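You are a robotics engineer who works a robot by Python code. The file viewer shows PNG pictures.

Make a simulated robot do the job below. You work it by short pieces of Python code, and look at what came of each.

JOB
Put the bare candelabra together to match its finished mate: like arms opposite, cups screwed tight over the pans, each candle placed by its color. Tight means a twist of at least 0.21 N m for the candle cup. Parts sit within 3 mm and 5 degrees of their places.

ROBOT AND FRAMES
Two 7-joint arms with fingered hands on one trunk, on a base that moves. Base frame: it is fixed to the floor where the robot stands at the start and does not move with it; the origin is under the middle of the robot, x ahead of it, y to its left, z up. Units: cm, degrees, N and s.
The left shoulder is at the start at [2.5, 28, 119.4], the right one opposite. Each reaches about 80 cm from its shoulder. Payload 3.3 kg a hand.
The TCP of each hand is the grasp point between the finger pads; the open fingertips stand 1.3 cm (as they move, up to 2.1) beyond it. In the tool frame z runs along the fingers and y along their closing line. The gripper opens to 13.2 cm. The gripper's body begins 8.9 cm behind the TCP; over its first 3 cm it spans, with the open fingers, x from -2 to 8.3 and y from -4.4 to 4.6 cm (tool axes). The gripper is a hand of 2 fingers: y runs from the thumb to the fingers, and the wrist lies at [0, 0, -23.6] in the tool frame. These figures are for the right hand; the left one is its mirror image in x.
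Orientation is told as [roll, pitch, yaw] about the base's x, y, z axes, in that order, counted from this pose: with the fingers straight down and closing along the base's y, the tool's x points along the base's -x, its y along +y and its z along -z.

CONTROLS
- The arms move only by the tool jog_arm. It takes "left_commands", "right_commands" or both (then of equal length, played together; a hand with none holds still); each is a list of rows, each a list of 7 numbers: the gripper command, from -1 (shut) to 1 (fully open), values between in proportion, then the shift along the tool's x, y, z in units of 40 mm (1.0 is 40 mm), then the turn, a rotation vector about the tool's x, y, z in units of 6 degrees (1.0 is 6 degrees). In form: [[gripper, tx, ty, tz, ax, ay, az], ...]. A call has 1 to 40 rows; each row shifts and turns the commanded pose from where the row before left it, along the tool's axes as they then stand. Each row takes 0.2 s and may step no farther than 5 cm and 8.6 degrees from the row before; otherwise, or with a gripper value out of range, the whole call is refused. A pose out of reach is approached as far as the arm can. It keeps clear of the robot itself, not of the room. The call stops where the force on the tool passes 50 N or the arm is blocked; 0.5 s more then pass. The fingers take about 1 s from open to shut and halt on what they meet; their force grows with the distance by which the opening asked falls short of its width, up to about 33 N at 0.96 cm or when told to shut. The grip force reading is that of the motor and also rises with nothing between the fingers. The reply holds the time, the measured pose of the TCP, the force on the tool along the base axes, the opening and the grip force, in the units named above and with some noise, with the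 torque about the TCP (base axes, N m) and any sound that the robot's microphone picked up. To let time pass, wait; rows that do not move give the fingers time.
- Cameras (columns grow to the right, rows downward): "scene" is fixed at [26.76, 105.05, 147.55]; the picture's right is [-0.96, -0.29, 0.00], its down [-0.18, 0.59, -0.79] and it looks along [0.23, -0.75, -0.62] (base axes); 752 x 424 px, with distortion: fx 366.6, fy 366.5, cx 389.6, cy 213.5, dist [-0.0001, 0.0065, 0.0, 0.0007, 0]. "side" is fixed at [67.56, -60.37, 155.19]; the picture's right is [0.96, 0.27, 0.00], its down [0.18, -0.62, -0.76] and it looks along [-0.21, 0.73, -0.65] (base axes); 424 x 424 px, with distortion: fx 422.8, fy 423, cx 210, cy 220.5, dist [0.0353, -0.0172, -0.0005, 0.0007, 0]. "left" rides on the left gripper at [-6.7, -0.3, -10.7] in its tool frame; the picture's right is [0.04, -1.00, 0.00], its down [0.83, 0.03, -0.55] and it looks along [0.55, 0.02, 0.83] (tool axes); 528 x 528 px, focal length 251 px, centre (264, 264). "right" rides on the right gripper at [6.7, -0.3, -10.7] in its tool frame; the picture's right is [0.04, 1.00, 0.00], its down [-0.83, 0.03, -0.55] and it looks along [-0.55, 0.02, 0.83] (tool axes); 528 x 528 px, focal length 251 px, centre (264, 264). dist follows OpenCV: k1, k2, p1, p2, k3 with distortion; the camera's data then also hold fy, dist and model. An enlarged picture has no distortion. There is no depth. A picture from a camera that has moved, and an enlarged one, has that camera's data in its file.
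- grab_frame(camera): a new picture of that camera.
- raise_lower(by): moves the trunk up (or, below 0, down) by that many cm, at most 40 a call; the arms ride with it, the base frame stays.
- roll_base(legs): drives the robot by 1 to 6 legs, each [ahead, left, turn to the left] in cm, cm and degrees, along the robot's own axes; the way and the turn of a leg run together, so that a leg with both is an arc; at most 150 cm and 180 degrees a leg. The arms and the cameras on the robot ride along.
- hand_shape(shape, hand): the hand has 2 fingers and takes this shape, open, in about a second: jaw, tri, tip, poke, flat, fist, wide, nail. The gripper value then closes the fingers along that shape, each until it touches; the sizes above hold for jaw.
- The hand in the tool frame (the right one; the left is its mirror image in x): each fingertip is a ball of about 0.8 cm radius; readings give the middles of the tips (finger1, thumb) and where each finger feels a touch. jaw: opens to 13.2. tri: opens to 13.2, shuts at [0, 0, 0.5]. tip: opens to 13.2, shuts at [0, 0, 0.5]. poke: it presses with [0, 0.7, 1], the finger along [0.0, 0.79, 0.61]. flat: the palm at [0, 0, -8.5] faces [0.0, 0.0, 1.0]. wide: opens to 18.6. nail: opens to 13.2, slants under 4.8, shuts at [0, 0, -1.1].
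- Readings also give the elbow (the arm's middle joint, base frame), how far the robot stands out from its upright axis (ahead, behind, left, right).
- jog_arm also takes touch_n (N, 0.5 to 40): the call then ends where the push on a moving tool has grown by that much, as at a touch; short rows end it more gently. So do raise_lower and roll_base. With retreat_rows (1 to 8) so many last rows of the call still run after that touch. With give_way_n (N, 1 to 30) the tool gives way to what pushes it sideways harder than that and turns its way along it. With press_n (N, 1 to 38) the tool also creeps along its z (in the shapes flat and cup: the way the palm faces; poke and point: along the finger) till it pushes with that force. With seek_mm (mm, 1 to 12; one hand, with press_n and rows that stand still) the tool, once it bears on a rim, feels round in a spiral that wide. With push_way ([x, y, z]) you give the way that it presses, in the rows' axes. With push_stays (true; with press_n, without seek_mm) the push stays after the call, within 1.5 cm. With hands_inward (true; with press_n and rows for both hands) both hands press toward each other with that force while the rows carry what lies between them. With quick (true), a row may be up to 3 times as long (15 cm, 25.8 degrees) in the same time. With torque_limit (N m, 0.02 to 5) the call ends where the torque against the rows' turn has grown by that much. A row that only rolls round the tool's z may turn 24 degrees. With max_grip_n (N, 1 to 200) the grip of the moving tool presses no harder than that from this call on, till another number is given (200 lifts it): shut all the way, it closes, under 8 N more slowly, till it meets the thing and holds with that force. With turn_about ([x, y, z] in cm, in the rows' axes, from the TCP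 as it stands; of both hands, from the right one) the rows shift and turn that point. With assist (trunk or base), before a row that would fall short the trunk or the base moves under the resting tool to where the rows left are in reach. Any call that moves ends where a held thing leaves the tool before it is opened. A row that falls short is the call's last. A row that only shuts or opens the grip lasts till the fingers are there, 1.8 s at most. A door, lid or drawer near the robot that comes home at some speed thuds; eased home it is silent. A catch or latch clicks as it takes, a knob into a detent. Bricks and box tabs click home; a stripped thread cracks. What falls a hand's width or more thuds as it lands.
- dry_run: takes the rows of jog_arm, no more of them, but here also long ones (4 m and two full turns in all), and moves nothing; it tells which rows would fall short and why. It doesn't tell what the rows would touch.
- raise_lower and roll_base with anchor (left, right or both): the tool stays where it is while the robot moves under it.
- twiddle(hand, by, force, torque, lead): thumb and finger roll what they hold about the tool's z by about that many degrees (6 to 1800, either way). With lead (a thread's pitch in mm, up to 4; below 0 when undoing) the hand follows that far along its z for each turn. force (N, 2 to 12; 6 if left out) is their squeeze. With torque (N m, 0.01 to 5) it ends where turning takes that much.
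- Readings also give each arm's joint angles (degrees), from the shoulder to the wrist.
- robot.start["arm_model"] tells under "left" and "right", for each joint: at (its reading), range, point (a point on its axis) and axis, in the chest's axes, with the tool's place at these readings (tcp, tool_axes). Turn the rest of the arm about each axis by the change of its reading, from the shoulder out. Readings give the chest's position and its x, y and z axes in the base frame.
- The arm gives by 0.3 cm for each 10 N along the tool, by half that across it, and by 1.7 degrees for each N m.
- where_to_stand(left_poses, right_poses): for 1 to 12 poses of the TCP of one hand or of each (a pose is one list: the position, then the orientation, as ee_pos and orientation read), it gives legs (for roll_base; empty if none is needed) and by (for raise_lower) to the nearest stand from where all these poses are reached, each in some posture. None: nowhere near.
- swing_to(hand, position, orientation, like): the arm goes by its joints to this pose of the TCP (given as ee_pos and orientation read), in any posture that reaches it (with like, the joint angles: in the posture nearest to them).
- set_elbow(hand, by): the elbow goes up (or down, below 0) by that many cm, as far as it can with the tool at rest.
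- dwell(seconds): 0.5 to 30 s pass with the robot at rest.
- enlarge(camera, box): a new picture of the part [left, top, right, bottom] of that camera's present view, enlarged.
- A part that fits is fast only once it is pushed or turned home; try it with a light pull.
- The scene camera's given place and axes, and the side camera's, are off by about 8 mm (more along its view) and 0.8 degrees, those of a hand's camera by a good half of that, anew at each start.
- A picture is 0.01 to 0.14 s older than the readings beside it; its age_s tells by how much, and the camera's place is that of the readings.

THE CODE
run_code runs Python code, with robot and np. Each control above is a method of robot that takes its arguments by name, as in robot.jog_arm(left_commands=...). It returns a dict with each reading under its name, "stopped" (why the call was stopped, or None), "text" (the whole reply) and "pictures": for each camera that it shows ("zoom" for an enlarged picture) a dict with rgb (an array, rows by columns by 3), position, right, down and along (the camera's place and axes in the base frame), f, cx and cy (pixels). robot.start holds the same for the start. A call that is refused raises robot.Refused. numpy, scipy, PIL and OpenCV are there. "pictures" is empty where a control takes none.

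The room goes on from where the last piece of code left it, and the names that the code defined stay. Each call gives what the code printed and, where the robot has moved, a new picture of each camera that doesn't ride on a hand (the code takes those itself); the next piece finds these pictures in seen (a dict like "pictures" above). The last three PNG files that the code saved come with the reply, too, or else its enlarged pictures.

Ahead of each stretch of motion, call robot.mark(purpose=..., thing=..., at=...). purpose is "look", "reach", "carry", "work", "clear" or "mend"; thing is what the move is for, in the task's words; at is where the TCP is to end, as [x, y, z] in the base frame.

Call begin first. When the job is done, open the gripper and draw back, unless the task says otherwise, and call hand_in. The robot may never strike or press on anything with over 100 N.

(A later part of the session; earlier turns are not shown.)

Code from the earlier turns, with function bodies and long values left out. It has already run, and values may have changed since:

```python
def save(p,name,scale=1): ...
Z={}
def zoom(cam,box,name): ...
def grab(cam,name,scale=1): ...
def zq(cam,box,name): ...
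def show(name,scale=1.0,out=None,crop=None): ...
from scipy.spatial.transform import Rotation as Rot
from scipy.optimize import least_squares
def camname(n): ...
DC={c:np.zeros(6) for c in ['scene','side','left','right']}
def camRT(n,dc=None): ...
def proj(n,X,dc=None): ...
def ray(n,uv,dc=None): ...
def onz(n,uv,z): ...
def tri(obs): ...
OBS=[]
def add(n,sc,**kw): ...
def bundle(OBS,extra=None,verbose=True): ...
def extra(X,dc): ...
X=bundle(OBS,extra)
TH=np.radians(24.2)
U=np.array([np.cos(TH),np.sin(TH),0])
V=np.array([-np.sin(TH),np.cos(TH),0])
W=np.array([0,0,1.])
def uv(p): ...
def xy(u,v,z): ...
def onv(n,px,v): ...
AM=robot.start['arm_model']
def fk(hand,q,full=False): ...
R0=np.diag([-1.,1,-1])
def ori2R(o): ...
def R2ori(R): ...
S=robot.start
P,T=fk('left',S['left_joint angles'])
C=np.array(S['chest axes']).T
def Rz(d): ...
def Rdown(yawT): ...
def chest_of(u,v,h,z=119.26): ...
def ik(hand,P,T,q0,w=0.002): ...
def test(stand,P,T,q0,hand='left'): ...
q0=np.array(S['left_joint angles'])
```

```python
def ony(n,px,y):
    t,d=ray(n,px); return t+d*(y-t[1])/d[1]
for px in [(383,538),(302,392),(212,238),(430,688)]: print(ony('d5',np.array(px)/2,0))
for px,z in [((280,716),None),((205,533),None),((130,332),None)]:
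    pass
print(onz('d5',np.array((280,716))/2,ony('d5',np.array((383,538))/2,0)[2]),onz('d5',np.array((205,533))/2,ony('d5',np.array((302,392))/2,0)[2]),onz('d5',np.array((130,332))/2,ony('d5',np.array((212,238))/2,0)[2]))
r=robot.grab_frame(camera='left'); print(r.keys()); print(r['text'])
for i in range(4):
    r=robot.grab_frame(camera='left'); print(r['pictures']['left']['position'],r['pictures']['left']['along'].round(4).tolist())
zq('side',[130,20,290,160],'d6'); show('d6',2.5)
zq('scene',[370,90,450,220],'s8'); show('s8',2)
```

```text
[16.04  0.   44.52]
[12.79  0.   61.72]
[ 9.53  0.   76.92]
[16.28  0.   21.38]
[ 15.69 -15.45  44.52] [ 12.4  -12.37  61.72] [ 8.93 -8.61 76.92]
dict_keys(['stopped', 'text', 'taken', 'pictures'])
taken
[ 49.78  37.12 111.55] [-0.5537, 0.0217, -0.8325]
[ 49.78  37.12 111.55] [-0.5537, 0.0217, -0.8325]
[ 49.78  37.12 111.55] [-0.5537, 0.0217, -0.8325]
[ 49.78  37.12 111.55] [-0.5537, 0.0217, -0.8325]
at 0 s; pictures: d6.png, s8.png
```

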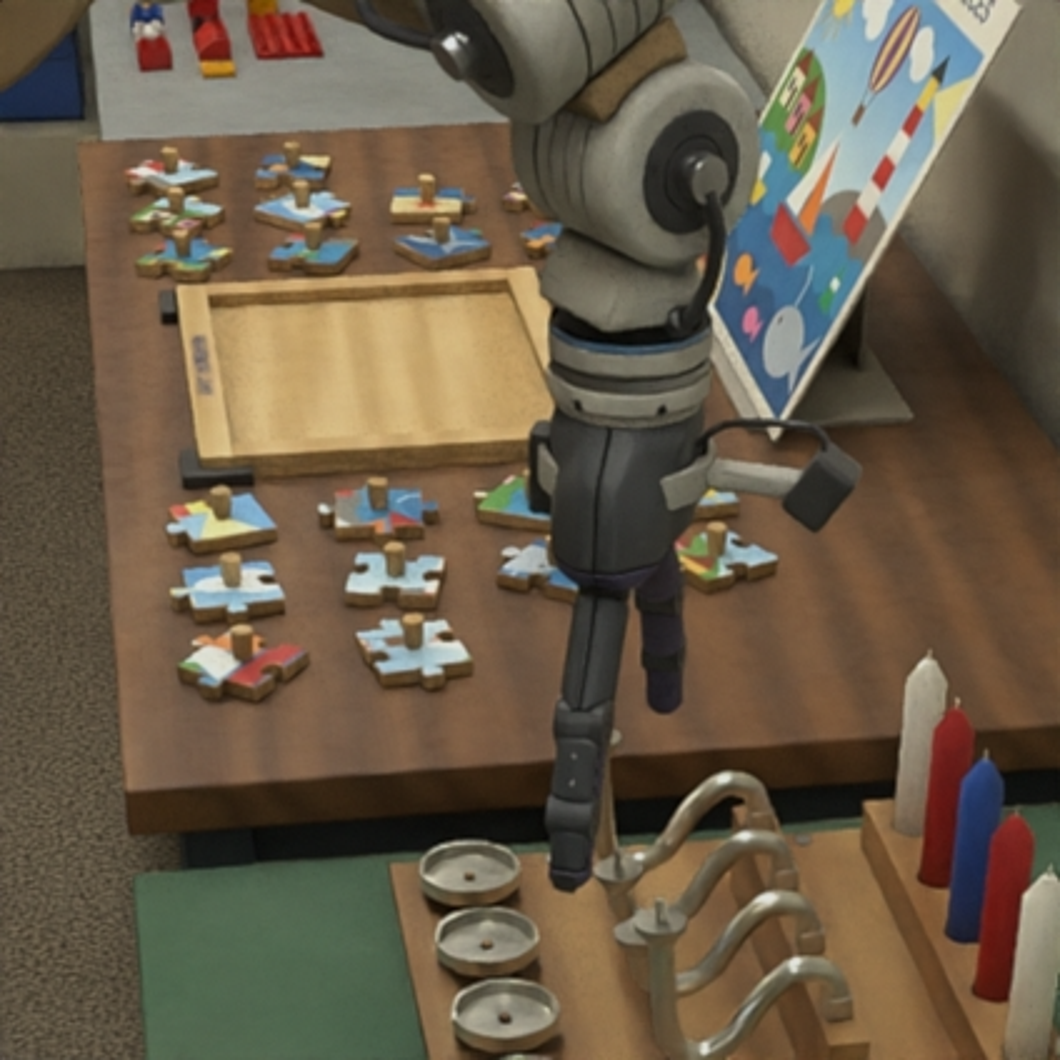

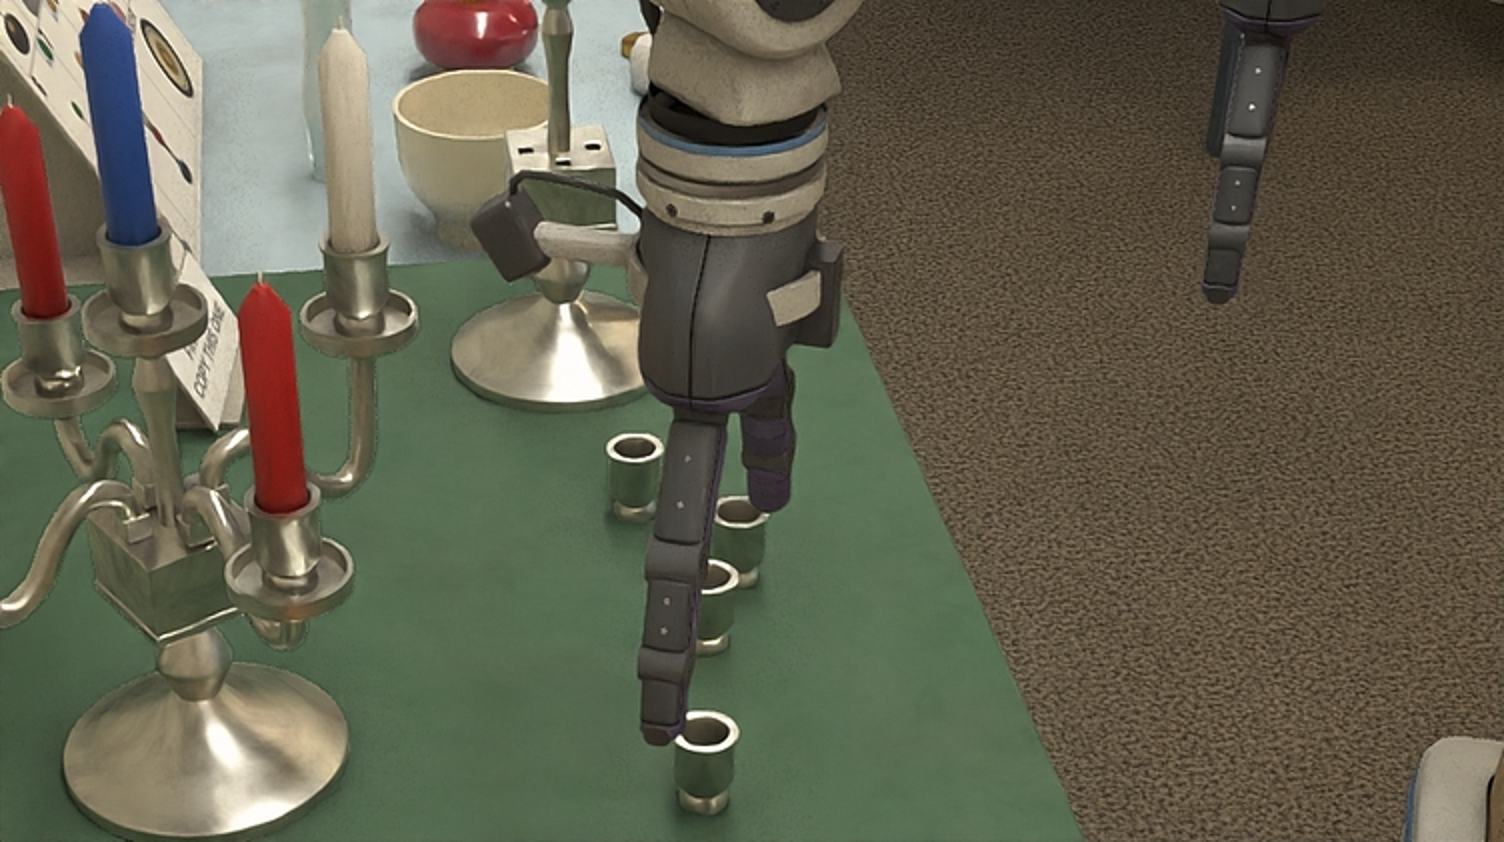

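```python
ST=dict(robot.start)
def upd(r):
    for k,v in r.items():
        if k not in('pictures',): ST[k]=v
    return r
def pose(hand='left'): return np.array(ST[hand+'_ee_pos'],float), ori2R(ST[hand+'_orientation'])
def uvz(p): p=np.asarray(p); return np.array([p@U,p@V,p[2]])
def yawT(R):
    M=R@R0.T; return np.degrees(np.arctan2(M[1,0]-M[0,1],M[0,0]+M[1,1]))-24.2
def wrap(a): return (a+180)%360-180
def g_of(op): return float(np.clip(op/6.6-1,-1,1))
GR={'left':1.0,'right':1.0}
def rows_from(P0,R_0,Ps,Rs,gs):
    rows=[];p=P0;R=R_0
    for P,Rn,g in zip(Ps,Rs,gs):
        t=R.T@(P-p)/4; w=np.degrees(Rot.from_matrix(R.T@Rn).as_rotvec())/6
        rows.append([float(g)]+[float(a) for a in t]+[float(a) for a in w]); p=P;R=Rn
    return rows
def plan(wps,hand='left',vmax=4.2,wmax=8.0,blend=4.0,n=None,start=None,vend=None):
    """wps: (u,v,z,dyaw_total_or_None target yaw,grip). yaw is unwrapped target in table frame, nearest to start unless given with 'turn'"""
    P0,R_0=start or pose(hand); y0=yawT(R_0)
    K=[np.r_[uvz(P0),y0,GR[hand]]]
    for w in wps:
        w=list(w)+[None]*(6-len(w)); k=K[-1].copy(); k[:3]=w[:3]
        if w[3] is not None:
            d=wrap(w[3]-k[3])
            if w[5]=='+' and d<-20: d+=360
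            if w[5]=='-' and d>20: d-=360
            k[3]+=d
        if w[4] is not None: k[4]=w[4]
        K.append(k)
    K=np.array(K); pts=[K[0]]
    for i in range(1,len(K)-1):
        a,b,c=K[i-1],K[i],K[i+1]; la=np.linalg.norm((b-a)[:3])+1e-6; lc=np.linalg.norm((c-b)[:3])+1e-6
        bl=blend[i-1] if hasattr(blend,'__len__') else blend
        s=b+(a-b)*min(.5,bl/la); e=b+(c-b)*min(.5,bl/lc)
        for t in np.linspace(0,1,12): pts.append((1-t)**2*s+2*t*(1-t)*b+t*t*e)
    pts.append(K[-1]); pts=np.array(pts); d=np.diff(pts,axis=0)
    c=np.maximum(np.maximum(np.linalg.norm(d[:,:3],axis=1)/vmax,np.abs(d[:,3])/wmax),np.abs(d[:,4])/0.4)+1e-6
    s=np.r_[0,np.cumsum(c)]; L=s[-1]
    def prof(N):
        k=np.arange(N)+.5; w=np.minimum(1,np.minimum(k/2.0,(N-k)/2.5)); return w
    N=n or 1
    while n is None and prof(N).sum()<L: N+=1
    w=prof(N); ss=np.cumsum(w)/w.sum()*L
    Q=np.stack([np.interp(ss,s,pts[:,j]) for j in range(5)],1)
    tilt=Rot.from_matrix(R_0@Rdown(y0).T).as_rotvec()
    Ps=[xy(*q[:3]) for q in Q]
    Rs=[Rot.from_rotvec(tilt*max(0,1-2*a/L)).as_matrix()@Rdown(q[3]) for q,a in zip(Q,ss)]
    return rows_from(P0,R_0,Ps,Rs,np.clip(Q[:,4],-1,1))
def brief(r=None,hand='left'):
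    P,R=pose(hand); tl=np.degrees(Rot.from_matrix(R@Rdown(yawT(R)).T).as_rotvec())
    b=ST['robot x, y, heading']
    print(f"t={ST['t']} stop={ST.get('stopped')} uvz={uvz(P).round(2)} yaw={wrap(yawT(R)):.1f} tilt(u,v)={uvz(tl)[:2].round(1)} F={uvz(ST[hand+'_force']).round(1)} Tq={uvz(ST[hand+'_wrist_torque']).round(2)} op={ST[hand+'_opening']} gf={ST[hand+'_gripper_force']} q={np.array(ST[hand+'_joint angles']).round(0)} elb={uv(ST[hand+'_elbow']).round(0)} base={uv([b[0],b[1],b[2]-24.2])}")
    if r is not None:
        known=('t:','left_ee','left_ori','left_force:','left_wrist','left_open','left_grip','left_shape','left_fingertips','left_joint','left_elbow','right_','trunk travel','robot x','stands out','chest ')
        ex=[l for l in r['text'].split('\n') if not l.startswith(known)]
        if ex: print('   |',' | '.join(ex))
def jog(rows,hand='left',quiet=False,**kw):
    r=None
    for i in range(0,len(rows),40):
        r=upd(robot.jog_arm(**{hand+'_commands':rows[i:i+40]},**kw)); GR[hand]=rows[min(i+39,len(rows)-1)][0]
        if r['stopped']: break
    if not quiet: brief(r,hand)
    return r
rows=plan([(65.35,26.06,92,0,g_of(3.6)),(65.35,26.06,85,0)])
print(len(rows)); print(robot.dry_run(left_commands=rows)['text'])
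rowsL=plan([(65.35,26.06,92,0,g_of(3.6))],n=14)
rowsR=plan([(*uvz([26,-18,101]),-10),(*uvz([18,-33,99]),0)],hand='right',n=14,blend=10)
print(np.abs(np.array(rowsR)).max(0))
print(robot.dry_run(left_commands=rowsL,right_commands=rowsR)['text'])
```

```text
8
every row is in reach
left fingertips at the last pose, as now bent (base frame): [[45.8, 57.3, 84.7], [51.9, 43.7, 84.6]]
[1.   0.57 0.74 0.09 0.   0.   0.38]
right hand would fall short: row 9, 10, 11, 12, 13, 14 (row 9: joint 4 at its end (1 is at the shoulder); short by 2.4 cm and 2.0 degrees; the last pose is in reach with the trunk moved by -15.0 cm; with assist the robot looks for a place from which the rows are in reach)
left fingertips at the last pose, as now bent (base frame): [[45.7, 57.2, 91.6], [51.8, 43.7, 91.6]]
right fingertips at the last pose, as now bent (base frame): [[14.8, -26.4, 98.6], [20.9, -39.9, 98.6]]
at 0 s; pictures: scene, side
```

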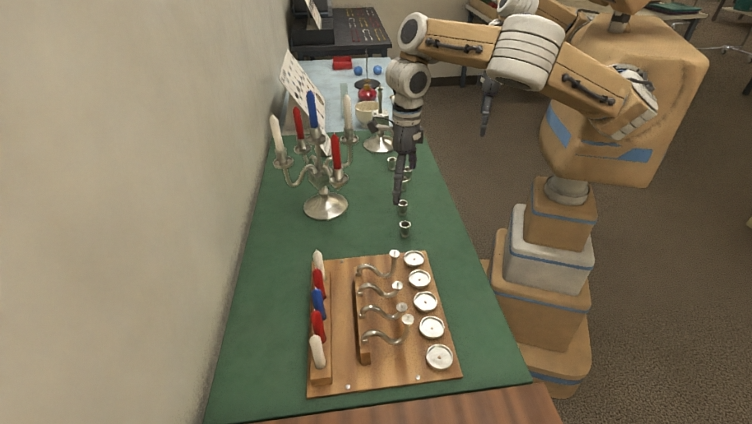

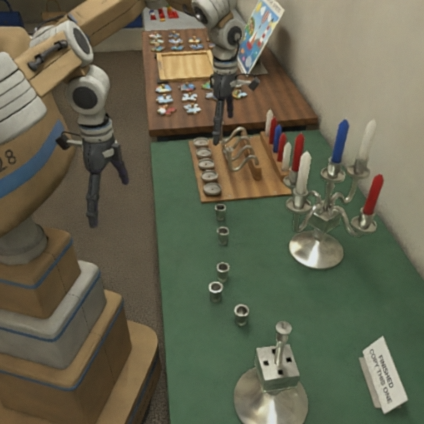

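```python
def mark(purpose,thing,u,v,z): robot.mark(purpose=purpose,thing=thing,at=[round(float(a),1) for a in xy(u,v,z)])
rowsL=plan([(65.35,26.06,90.5,0,g_of(3.6))],n=12)
rowsR=plan([(*uvz([30,-16,101]),-18),(*uvz([29,-32,100]),-10)],hand='right',n=12,blend=10)
d=robot.dry_run(left_commands=rowsL,right_commands=rowsR)['text']; print(d)
if d.startswith('every'):
    mark('reach','high arm',65.35,26.06,84.2)
    r=upd(robot.jog_arm(left_commands=rowsL,right_commands=rowsR)); GR['left']=rowsL[-1][0]
    print(r['text']); brief(r)
    grab('left','l2',2)
    zq('left',[150,150,400,400],'l3'); show('l3',2)
    zq('scene',[320,215,445,290],'s9'); show('s9',2)
```

```text
every row is in reach
left fingertips at the last pose, as now bent (base frame): [[45.8, 57.2, 90.2], [51.9, 43.7, 90.2]]
right fingertips at the last pose, as now bent (base frame): [[27.0, -25.0, 99.6], [30.7, -39.3, 99.6]]
t: 3.9
left_ee_pos: [48.64, 50.49, 90.54]
left_orientation: [0.3, 0.1, 24.2]
left_force: [-0.6, 0.4, -1.1]
left_wrist_torque: [0.0, 0.0, 0.01]
left_opening: 3.51
left_gripper_force: 0.0
left_shape: jaw
left_fingertips: [[-0.02, 2.64, 0.58], [0.01, -2.66, 0.52]]
left_joint angles: [105.9, 30.9, -145.3, 38.5, -66.6, 44.2, -144.8]
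left_elbow: [27.96, 41.55, 123.0]
right_ee_pos: [28.8, -32.17, 100.18]
right_orientation: [0.1, -0.1, 14.2]
right_force: [-0.1, -0.5, -0.4]
right_wrist_torque: [-0.03, 0.03, -0.01]
right_opening: 13.19
right_gripper_force: 0.1
right_shape: jaw
right_fingertips: [[0.07, 7.39, 0.46], [0.07, -7.43, 0.53]]
right_joint angles: [141.9, 51.4, -123.1, 134.6, -75.0, 26.6, 63.7]
right_elbow: [16.52, -49.2, 133.62]
left joints allow a turn about the tool's z of: [30.0, -330.0]
right joints allow a turn about the tool's z of: [100.0, -230.0]
trunk travel left (down, up): [-47.5, 28.6]
robot x, y, heading: [-0.01, 0.04, 0.1]
stands out: [57.6, 28.0, 56.6, 56.3]
chest position: [0.95, 0.04, 119.08]
chest axes: [[0.9995, 0.0, -0.0303], [0.0, 1.0, -0.0003], [0.0303, 0.0003, 0.9995]]
t=3.9 stop=None uvz=[65.06 26.11 90.54] yaw=-0.0 tilt(u,v)=[0.3 0.1] F=[-0.4  0.6 -1.1] Tq=[0.   0.   0.01] op=3.51 gf=0.0 q=[ 106.   31. -145.   38.  -67.   44. -145.] elb=[ 43.  26. 123.] base=[  0.01   0.04 -24.1 ]
   | left joints allow a turn about the tool's z of: [30.0, -330.0] | right joints allow a turn about the tool's z of: [100.0, -230.0]
at 4 s; pictures: scene, side, l2.png, l3.png, s9.png
```

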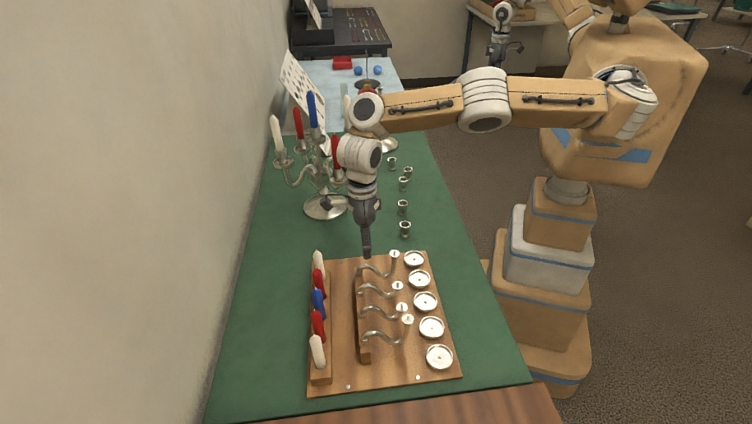

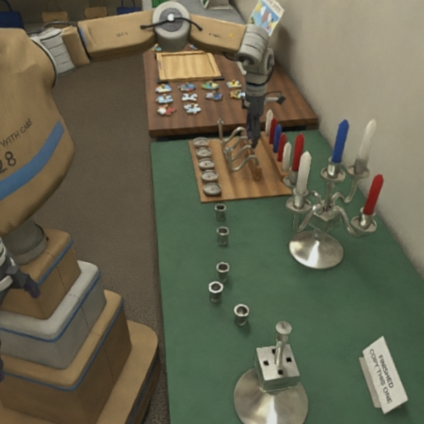

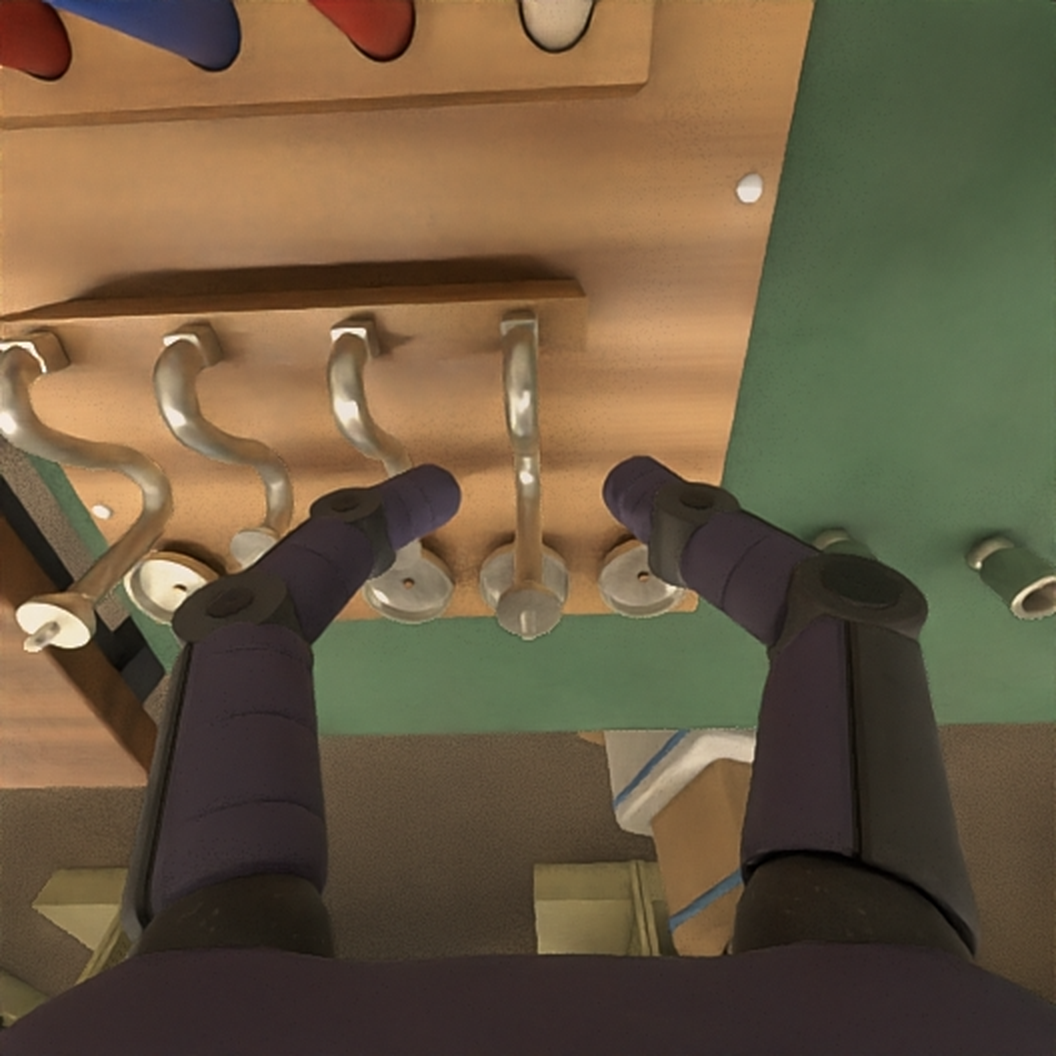

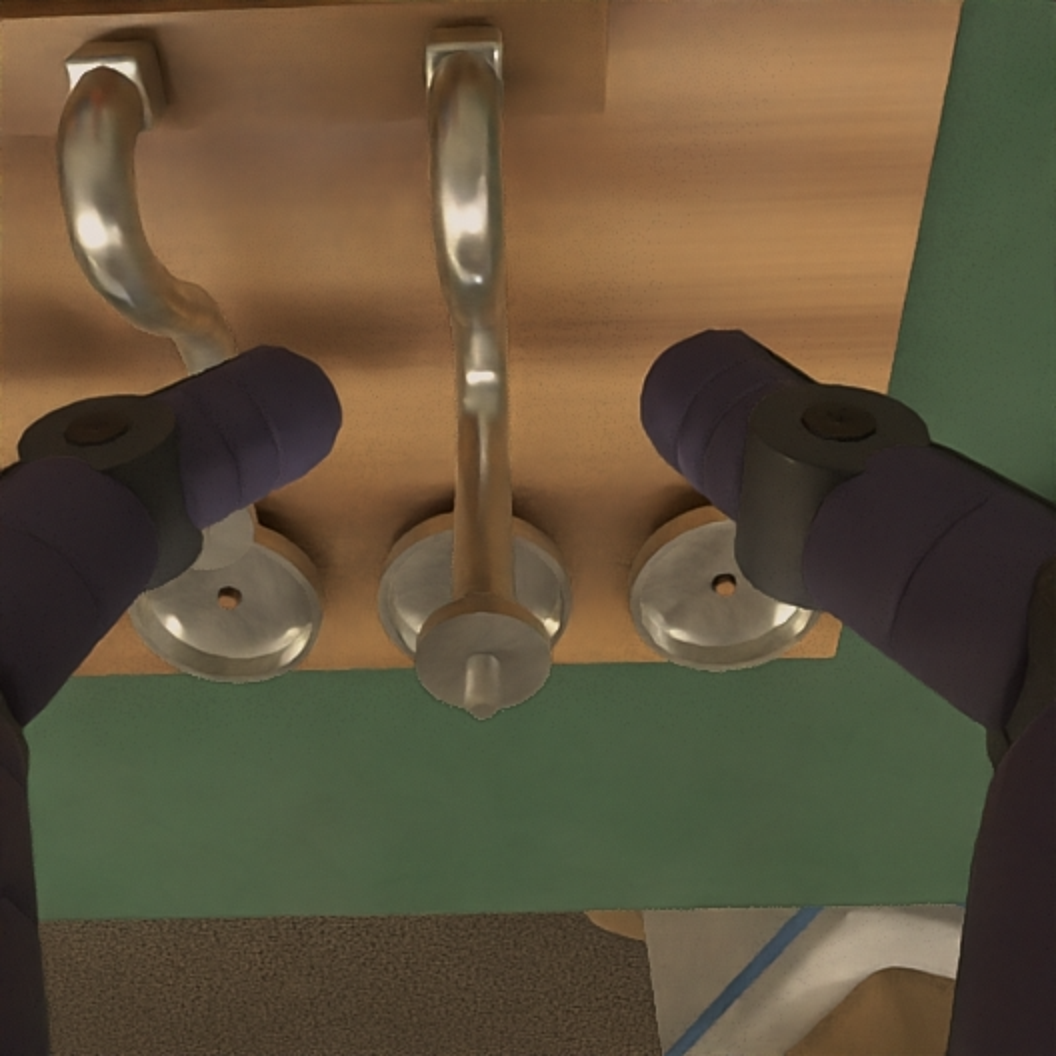

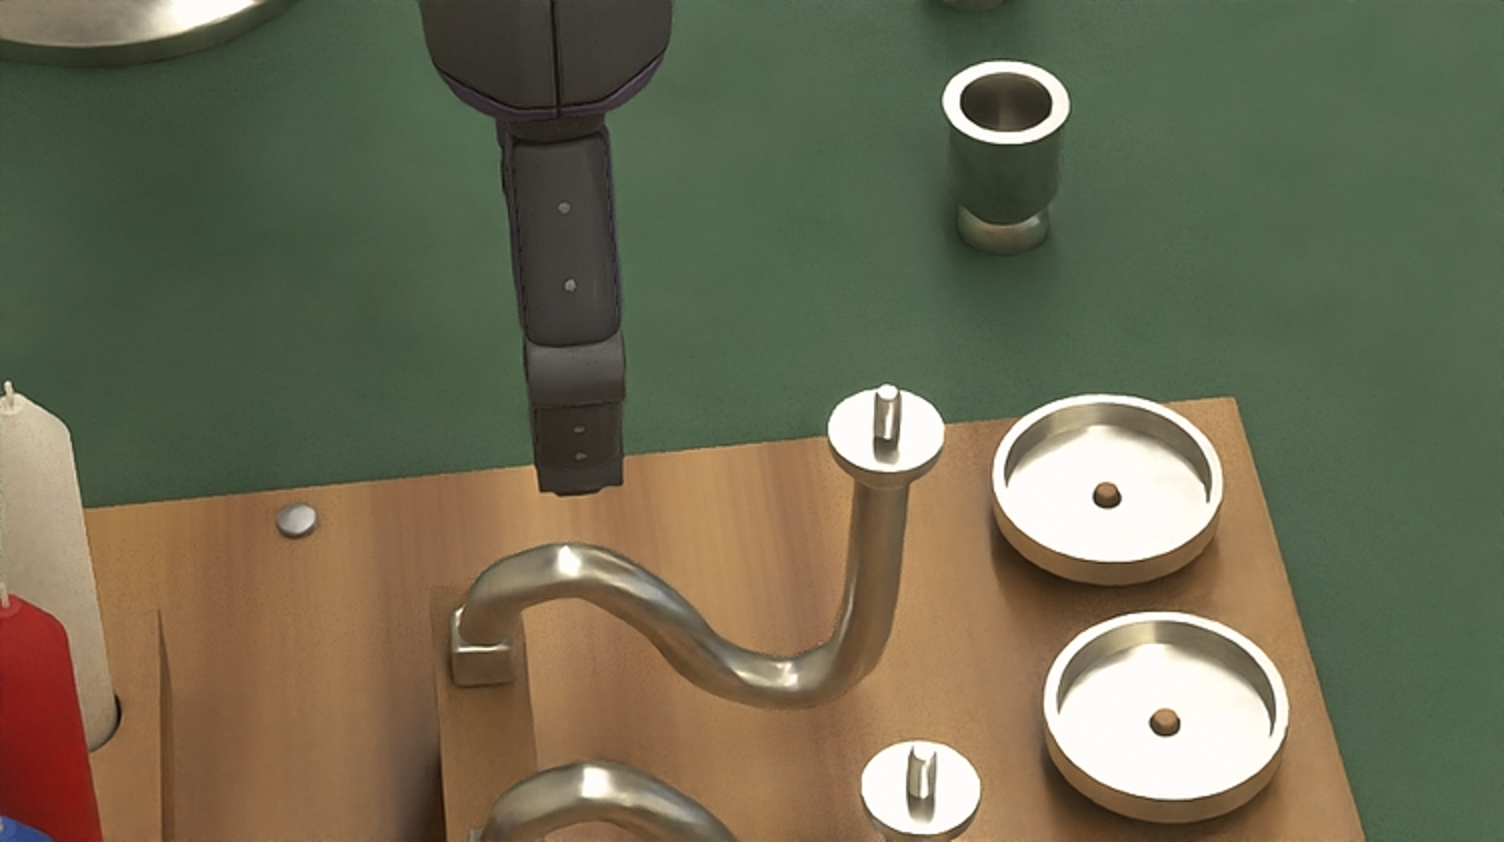

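```python
add('l3',2,G1=(724,586),G3=(229,599),B1=(837,657),D1=(483.5,661),S1=(483,711),RK1b=(605,110))
add('l2',2,N1=(749,187),N3=(101,512),D4=(55,626),G5=(180,589),RK1a=(586,295))
X=bundle(OBS,extra,verbose=False)
def rep(keys):
    for c in DC: print(c,DC[c][:3].round(2),np.degrees(DC[c][3:]).round(2))
    for k in keys: print(k,uv(X[k]),[ (n,round(float(np.linalg.norm(proj(n,X[k])-q)),1)) for k2,n,q in OBS if k2==k])
rep(['G1','G3','G5','B1','D1','D4','S1','RK1a','RK1b','N1','N3','D0','Ha','Hb','C1'])
# fingertips
P,R=pose()
for t in ST['left_fingertips']:
    c=P+R@np.array(t); print(proj('l3',c)*2, 0.8/np.linalg.norm(c-Z['l3']['position'])*Z['l3']['f']*2, proj('s9',c)*2)
for px in [(428,30),(501,27),(425,50),(503,47)]: print(uv(onz('l3',np.array(px)/2,X['RK1b'][2])))
for px,z in [((433,180),84.4),((503,180),84.4)]: print(uv(onz('l3',np.array(px)/2,z)))
```

```text
scene [ 0.12 -0.18 -1.67] [-1.29  0.01  0.17]
side [-0.2   0.32 -0.95] [-0.56 -0.14 -0.07]
left [-0.16  0.25  0.33] [ 0.15 -0.19 -0.07]
right [0.14 0.04 0.53] [-0.08  0.33  0.2 ]
G1 [52.28 19.97 77.95] [('s1', 0.5), ('d2', 0.4), ('l1', 0.3), ('l3', 0.7)]
G3 [52.27 33.97 77.94] [('s1', 0.1), ('d2', 0.6), ('l1', 0.4), ('l3', 0.7)]
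G5 [52.26 48.   77.93] [('s2', 0.1), ('d2', 0.3), ('l2', 0.7)]
B1 [48.28 15.97 76.58] [('s1', 0.4), ('d2', 0.2), ('l1', 0.6), ('l3', 1.0)]
D1 [58.53 26.46 87.41] [('s1', 0.3), ('d2', 0.6), ('l1', 0.3), ('l3', 0.1)]
D4 [58.52 44.51 87.41] [('s2', 0.1), ('l1', 0.5), ('l2', 0.8)]
S1 [58.47 26.47 88.53] [('s1', 0.3), ('d2', 0.6), ('l3', 0.5)]
RK1a [68.28 24.03 81.35] [('d2', 0.6), ('l1', 0.6), ('l2', 0.4)]
RK1b [66.32 23.99 81.46] [('d2', 1.0), ('l1', 0.9), ('l3', 0.2)]
N1 [71.33 17.19 76.8 ] [('s1', 0.0), ('l2', 0.0)]
N3 [57.27 51.05 76.81] [('s5', 0.4), ('l1', 0.1), ('l2', 0.4)]
D0 [ 53.59 -46.25  99.34] [('s3', 0.1), ('d1', 0.1)]
Ha [ 55.6  -46.32  89.63] [('s3', 0.2), ('d1', 0.1), ('r1', 0.2)]
Hb [ 51.6  -46.33  89.65] [('s3', 0.3), ('d1', 0.1), ('r1', 0.6)]
C1 [52.78  8.22 80.05] [('s4', 0.3), ('d4', 0.3), ('l0', 0.6)]
[272.81 411.84] 62.94354230064803 [576.44 452.67]
[712.14 401.29] 63.71348876555597 [556.22 269.2 ]
[67.8  27.1  81.46]
[67.8  25.83 81.46]
[67.47 27.17 81.46]
[67.47 25.8  81.46]
[66.09 26.99 84.4 ]
[66.05 25.88 84.4 ]
at 4 s; pictures: none, as the robot has not moved
```

```python
def shut(g=-1,hand='left',**kw): return jog([[g,0,0,0,0,0,0]],hand,**kw)
r=jog(plan([(65.45,26.45,87.5,0,g_of(3.0)),(65.45,26.45,84.8,0)],vmax=2.0,blend=1.5))
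zq('left',[190,170,340,320],'l4'); show('l4',2)
zq('scene',[320,225,445,300],'s10'); show('s10',2)
zq('side',[210,110,290,190],'d7'); show('d7',2.5)
print(ST['left_fingertips'])
```

```text
t=5.7 stop=None uvz=[65.62 26.33 84.86] yaw=-0.1 tilt(u,v)=[-0.4 -0.2] F=[ 0.5 -0.2  0. ] Tq=[-0.04 -0.02 -0.03] op=2.8 gf=0.1 q=[  97.   30. -144.   34.  -58.   44. -142.] elb=[ 43.  26. 119.] base=[  0.01   0.04 -24.1 ]
   | left joints allow a turn about the tool's z of: [30.0, -320.0]
[[-0.07, 2.22, 0.47], [0.0, -2.31, 0.49]]
at 6 s; pictures: scene, side, l4.png, s10.png, d7.png
```

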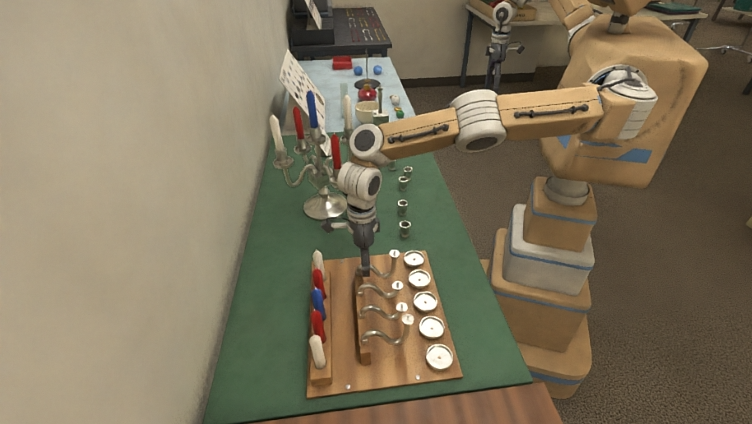

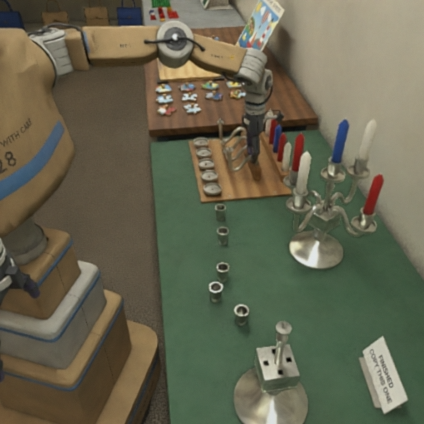

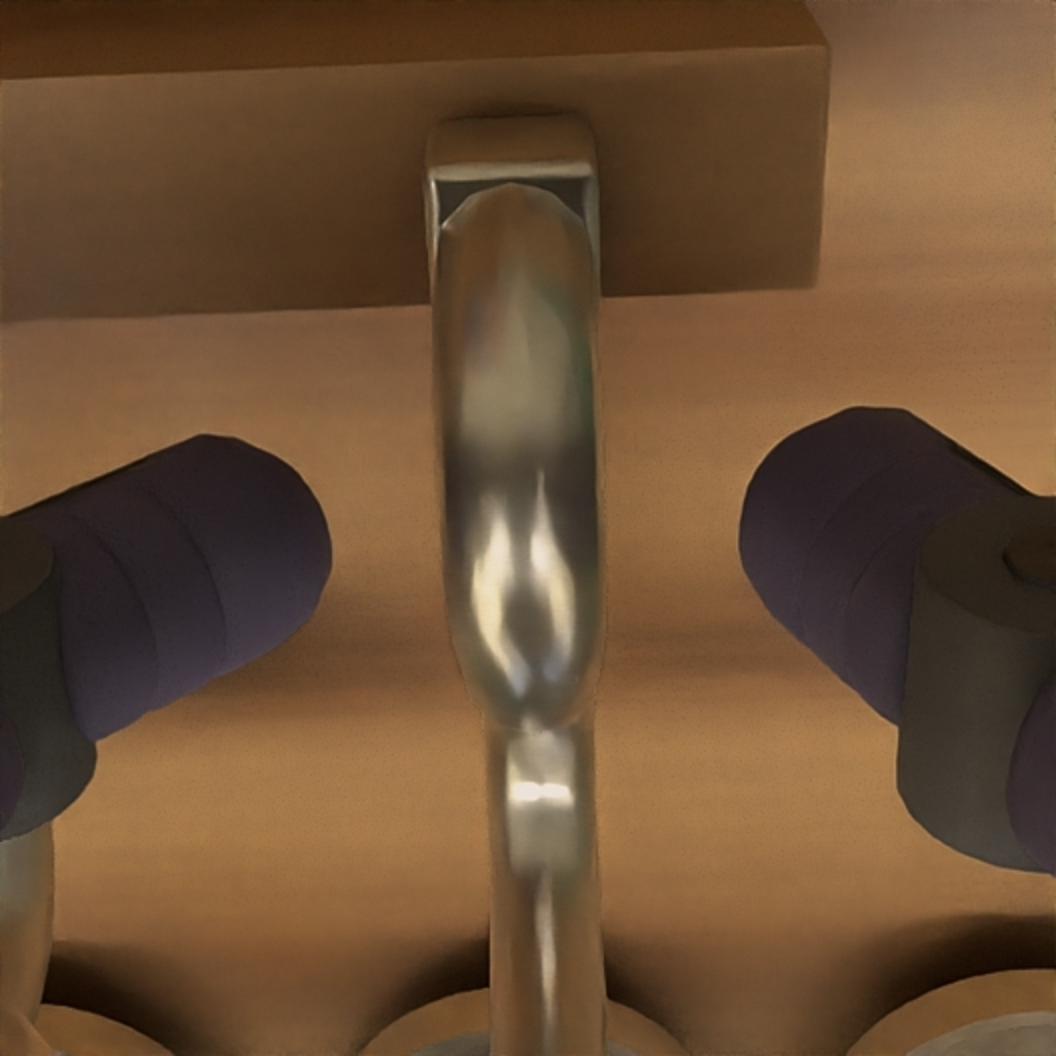

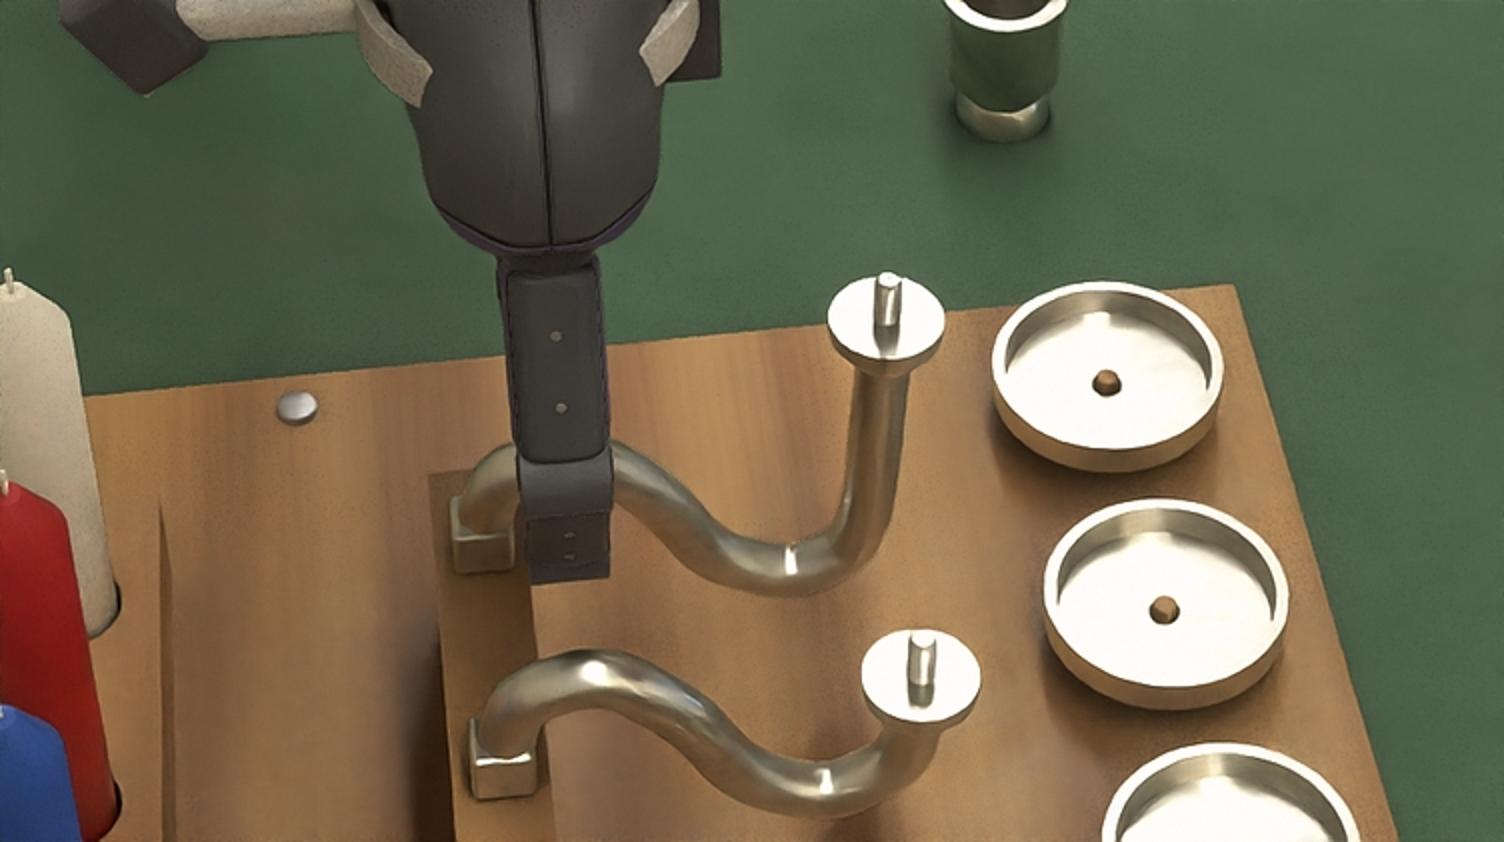

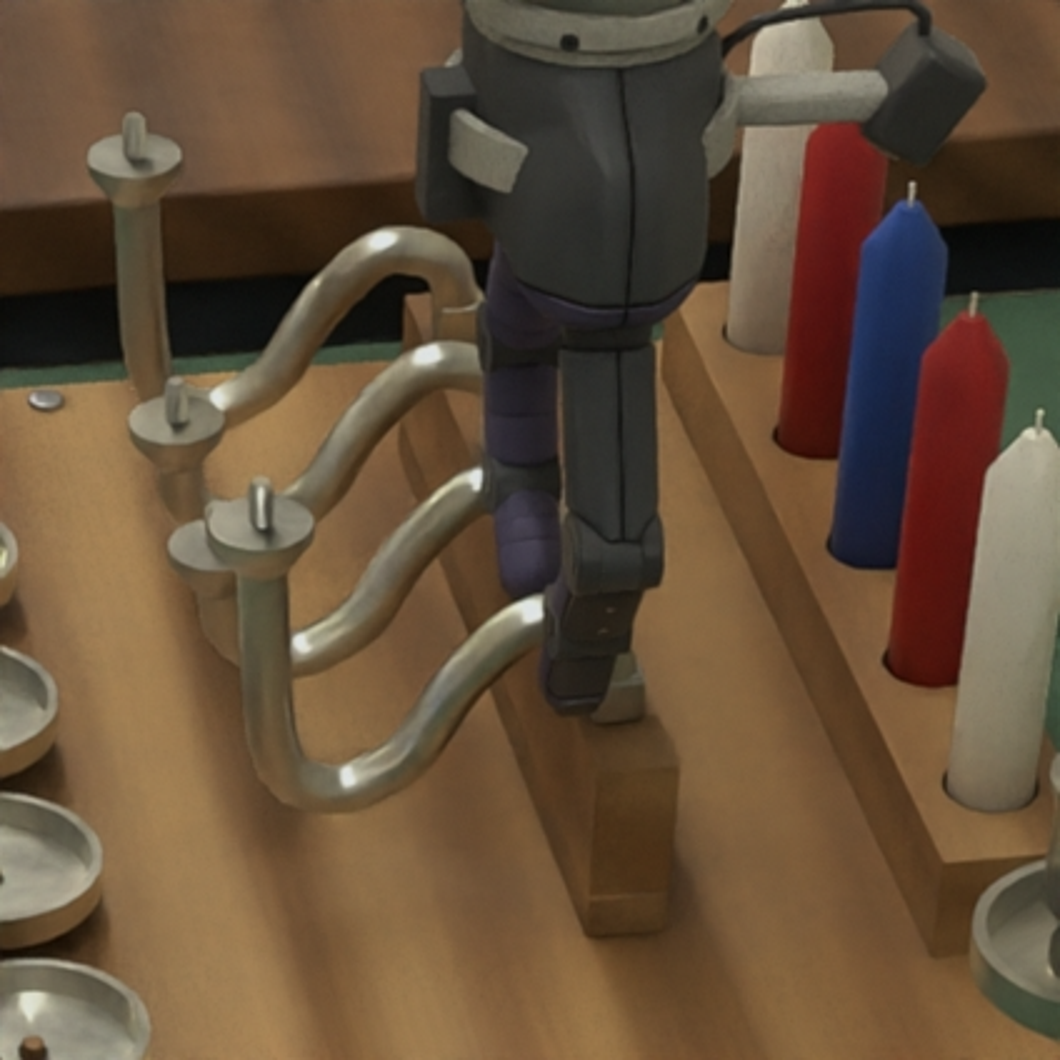

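```python
CMD={}
def sync(hand='left'): CMD[hand]=pose(hand)
def integ(hand,rows):
    P,R=CMD[hand]
    for r in rows:
        P=P+R@np.array(r[1:4])*4; R=R@Rot.from_rotvec(np.radians(np.array(r[4:7])*6)).as_matrix()
    CMD[hand]=(P,R)
def jog(rows,hand='left',quiet=False,**kw):
    r=None
    for i in range(0,len(rows),40):
        r=upd(robot.jog_arm(**{hand+'_commands':rows[i:i+40]},**kw)); GR[hand]=rows[min(i+39,len(rows)-1)][0]
        integ(hand,rows[i:i+40])
        if r['stopped'] or 'press_n' in kw or 'give_way_n' in kw: sync(hand)
        if r['stopped']: break
    if not quiet: brief(r,hand)
    return r
def P_(wps,hand='left',**kw): return plan(wps,hand,start=CMD[hand],**kw)
def brief(r=None,hand='left'):
    P,R=pose(hand); tl=np.degrees(Rot.from_matrix(R@Rdown(yawT(R)).T).as_rotvec())
    b=ST['robot x, y, heading']
    print(f"t={ST['t']} stop={ST.get('stopped')} uvz={uvz(P).round(2)} cmd={uvz(CMD[hand][0]).round(2)} yaw={wrap(yawT(R)):.1f} tilt={uvz(tl)[:2].round(1)} F={uvz(ST[hand+'_force']).round(1)} Tq={uvz(ST[hand+'_wrist_torque']).round(2)} op={ST[hand+'_opening']} gf={ST[hand+'_gripper_force']} q={np.array(ST[hand+'_joint angles']).round(0)} elb={uv(ST[hand+'_elbow']).round(0)} base={uv([b[0],b[1],b[2]-24.2])}")
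    if r is not None:
        known=('t:','left_ee','left_ori','left_force:','left_wrist','left_open','left_grip','left_shape','left_fingertips','left_joint','left_elbow','right_ee','right_ori','right_force:','right_wrist','right_open','right_grip','right_shape','right_fingertips','right_joint','right_elbow','trunk travel','robot x','stands out','chest ','left joints allow','right joints allow')
        ex=[l for l in r['text'].split('\n') if not l.startswith(known)]
        if ex: print('   |',' | '.join(ex))
sync('right'); sync('left')
CMD['left']=(xy(65.70,26.38,84.8),Rot.from_rotvec(np.radians(xy(-0.3,-0.1,0))).as_matrix()@Rdown(0))
r=shut(); print(ST['left_fingertips'])
zq('left',[190,170,340,320],'l5')
mark('carry','high arm',65.65,26.4,88.8)
r=jog(P_([(65.68,26.42,88.8,0)],vmax=0.8),touch_n=12)
zq('left',[190,170,340,320],'l6'); show('l6',2)
zq('scene',[320,225,445,300],'s11'); show('s11',2)
zq('side',[210,110,290,190],'d8'); show('d8',2.5)
```

```text
t=7.9 stop=None uvz=[65.71 26.34 84.96] cmd=[65.7  26.38 84.8 ] yaw=-0.0 tilt=[-0.4 -0.3] F=[-0.4 -0.2  0.3] Tq=[ 0.01 -0.03  0.  ] op=0.69 gf=33.1 q=[  97.   30. -145.   34.  -58.   44. -142.] elb=[ 43.  26. 119.] base=[  0.01   0.04 -24.1 ]
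   | left_mean force: [0.28, -0.03, 0.04] | left_touch: [[0.06, 0.7, 0.44], [-0.01, -0.42, 0.51]] | right_mean force: [-0.12, -0.02, 0.01]
[[0.06, 1.12, 0.49], [-0.06, -0.93, 0.41]]
t=10.9 stop=None uvz=[65.69 26.36 88.85] cmd=[65.68 26.42 88.8 ] yaw=-0.1 tilt=[ 0.1 -0.3] F=[ 0.6 -0.2 -0.9] Tq=[ 0.02 -0.04  0.  ] op=0.69 gf=33.1 q=[ 102.   30. -144.   34.  -65.   44. -146.] elb=[ 43.  26. 122.] base=[  0.01   0.04 -24.1 ]
   | left_touch: [[-0.01, 0.68, 0.54], [-0.01, -0.51, 0.46]]
at 11 s; pictures: scene, side, l6.png, s11.png, d8.png
```

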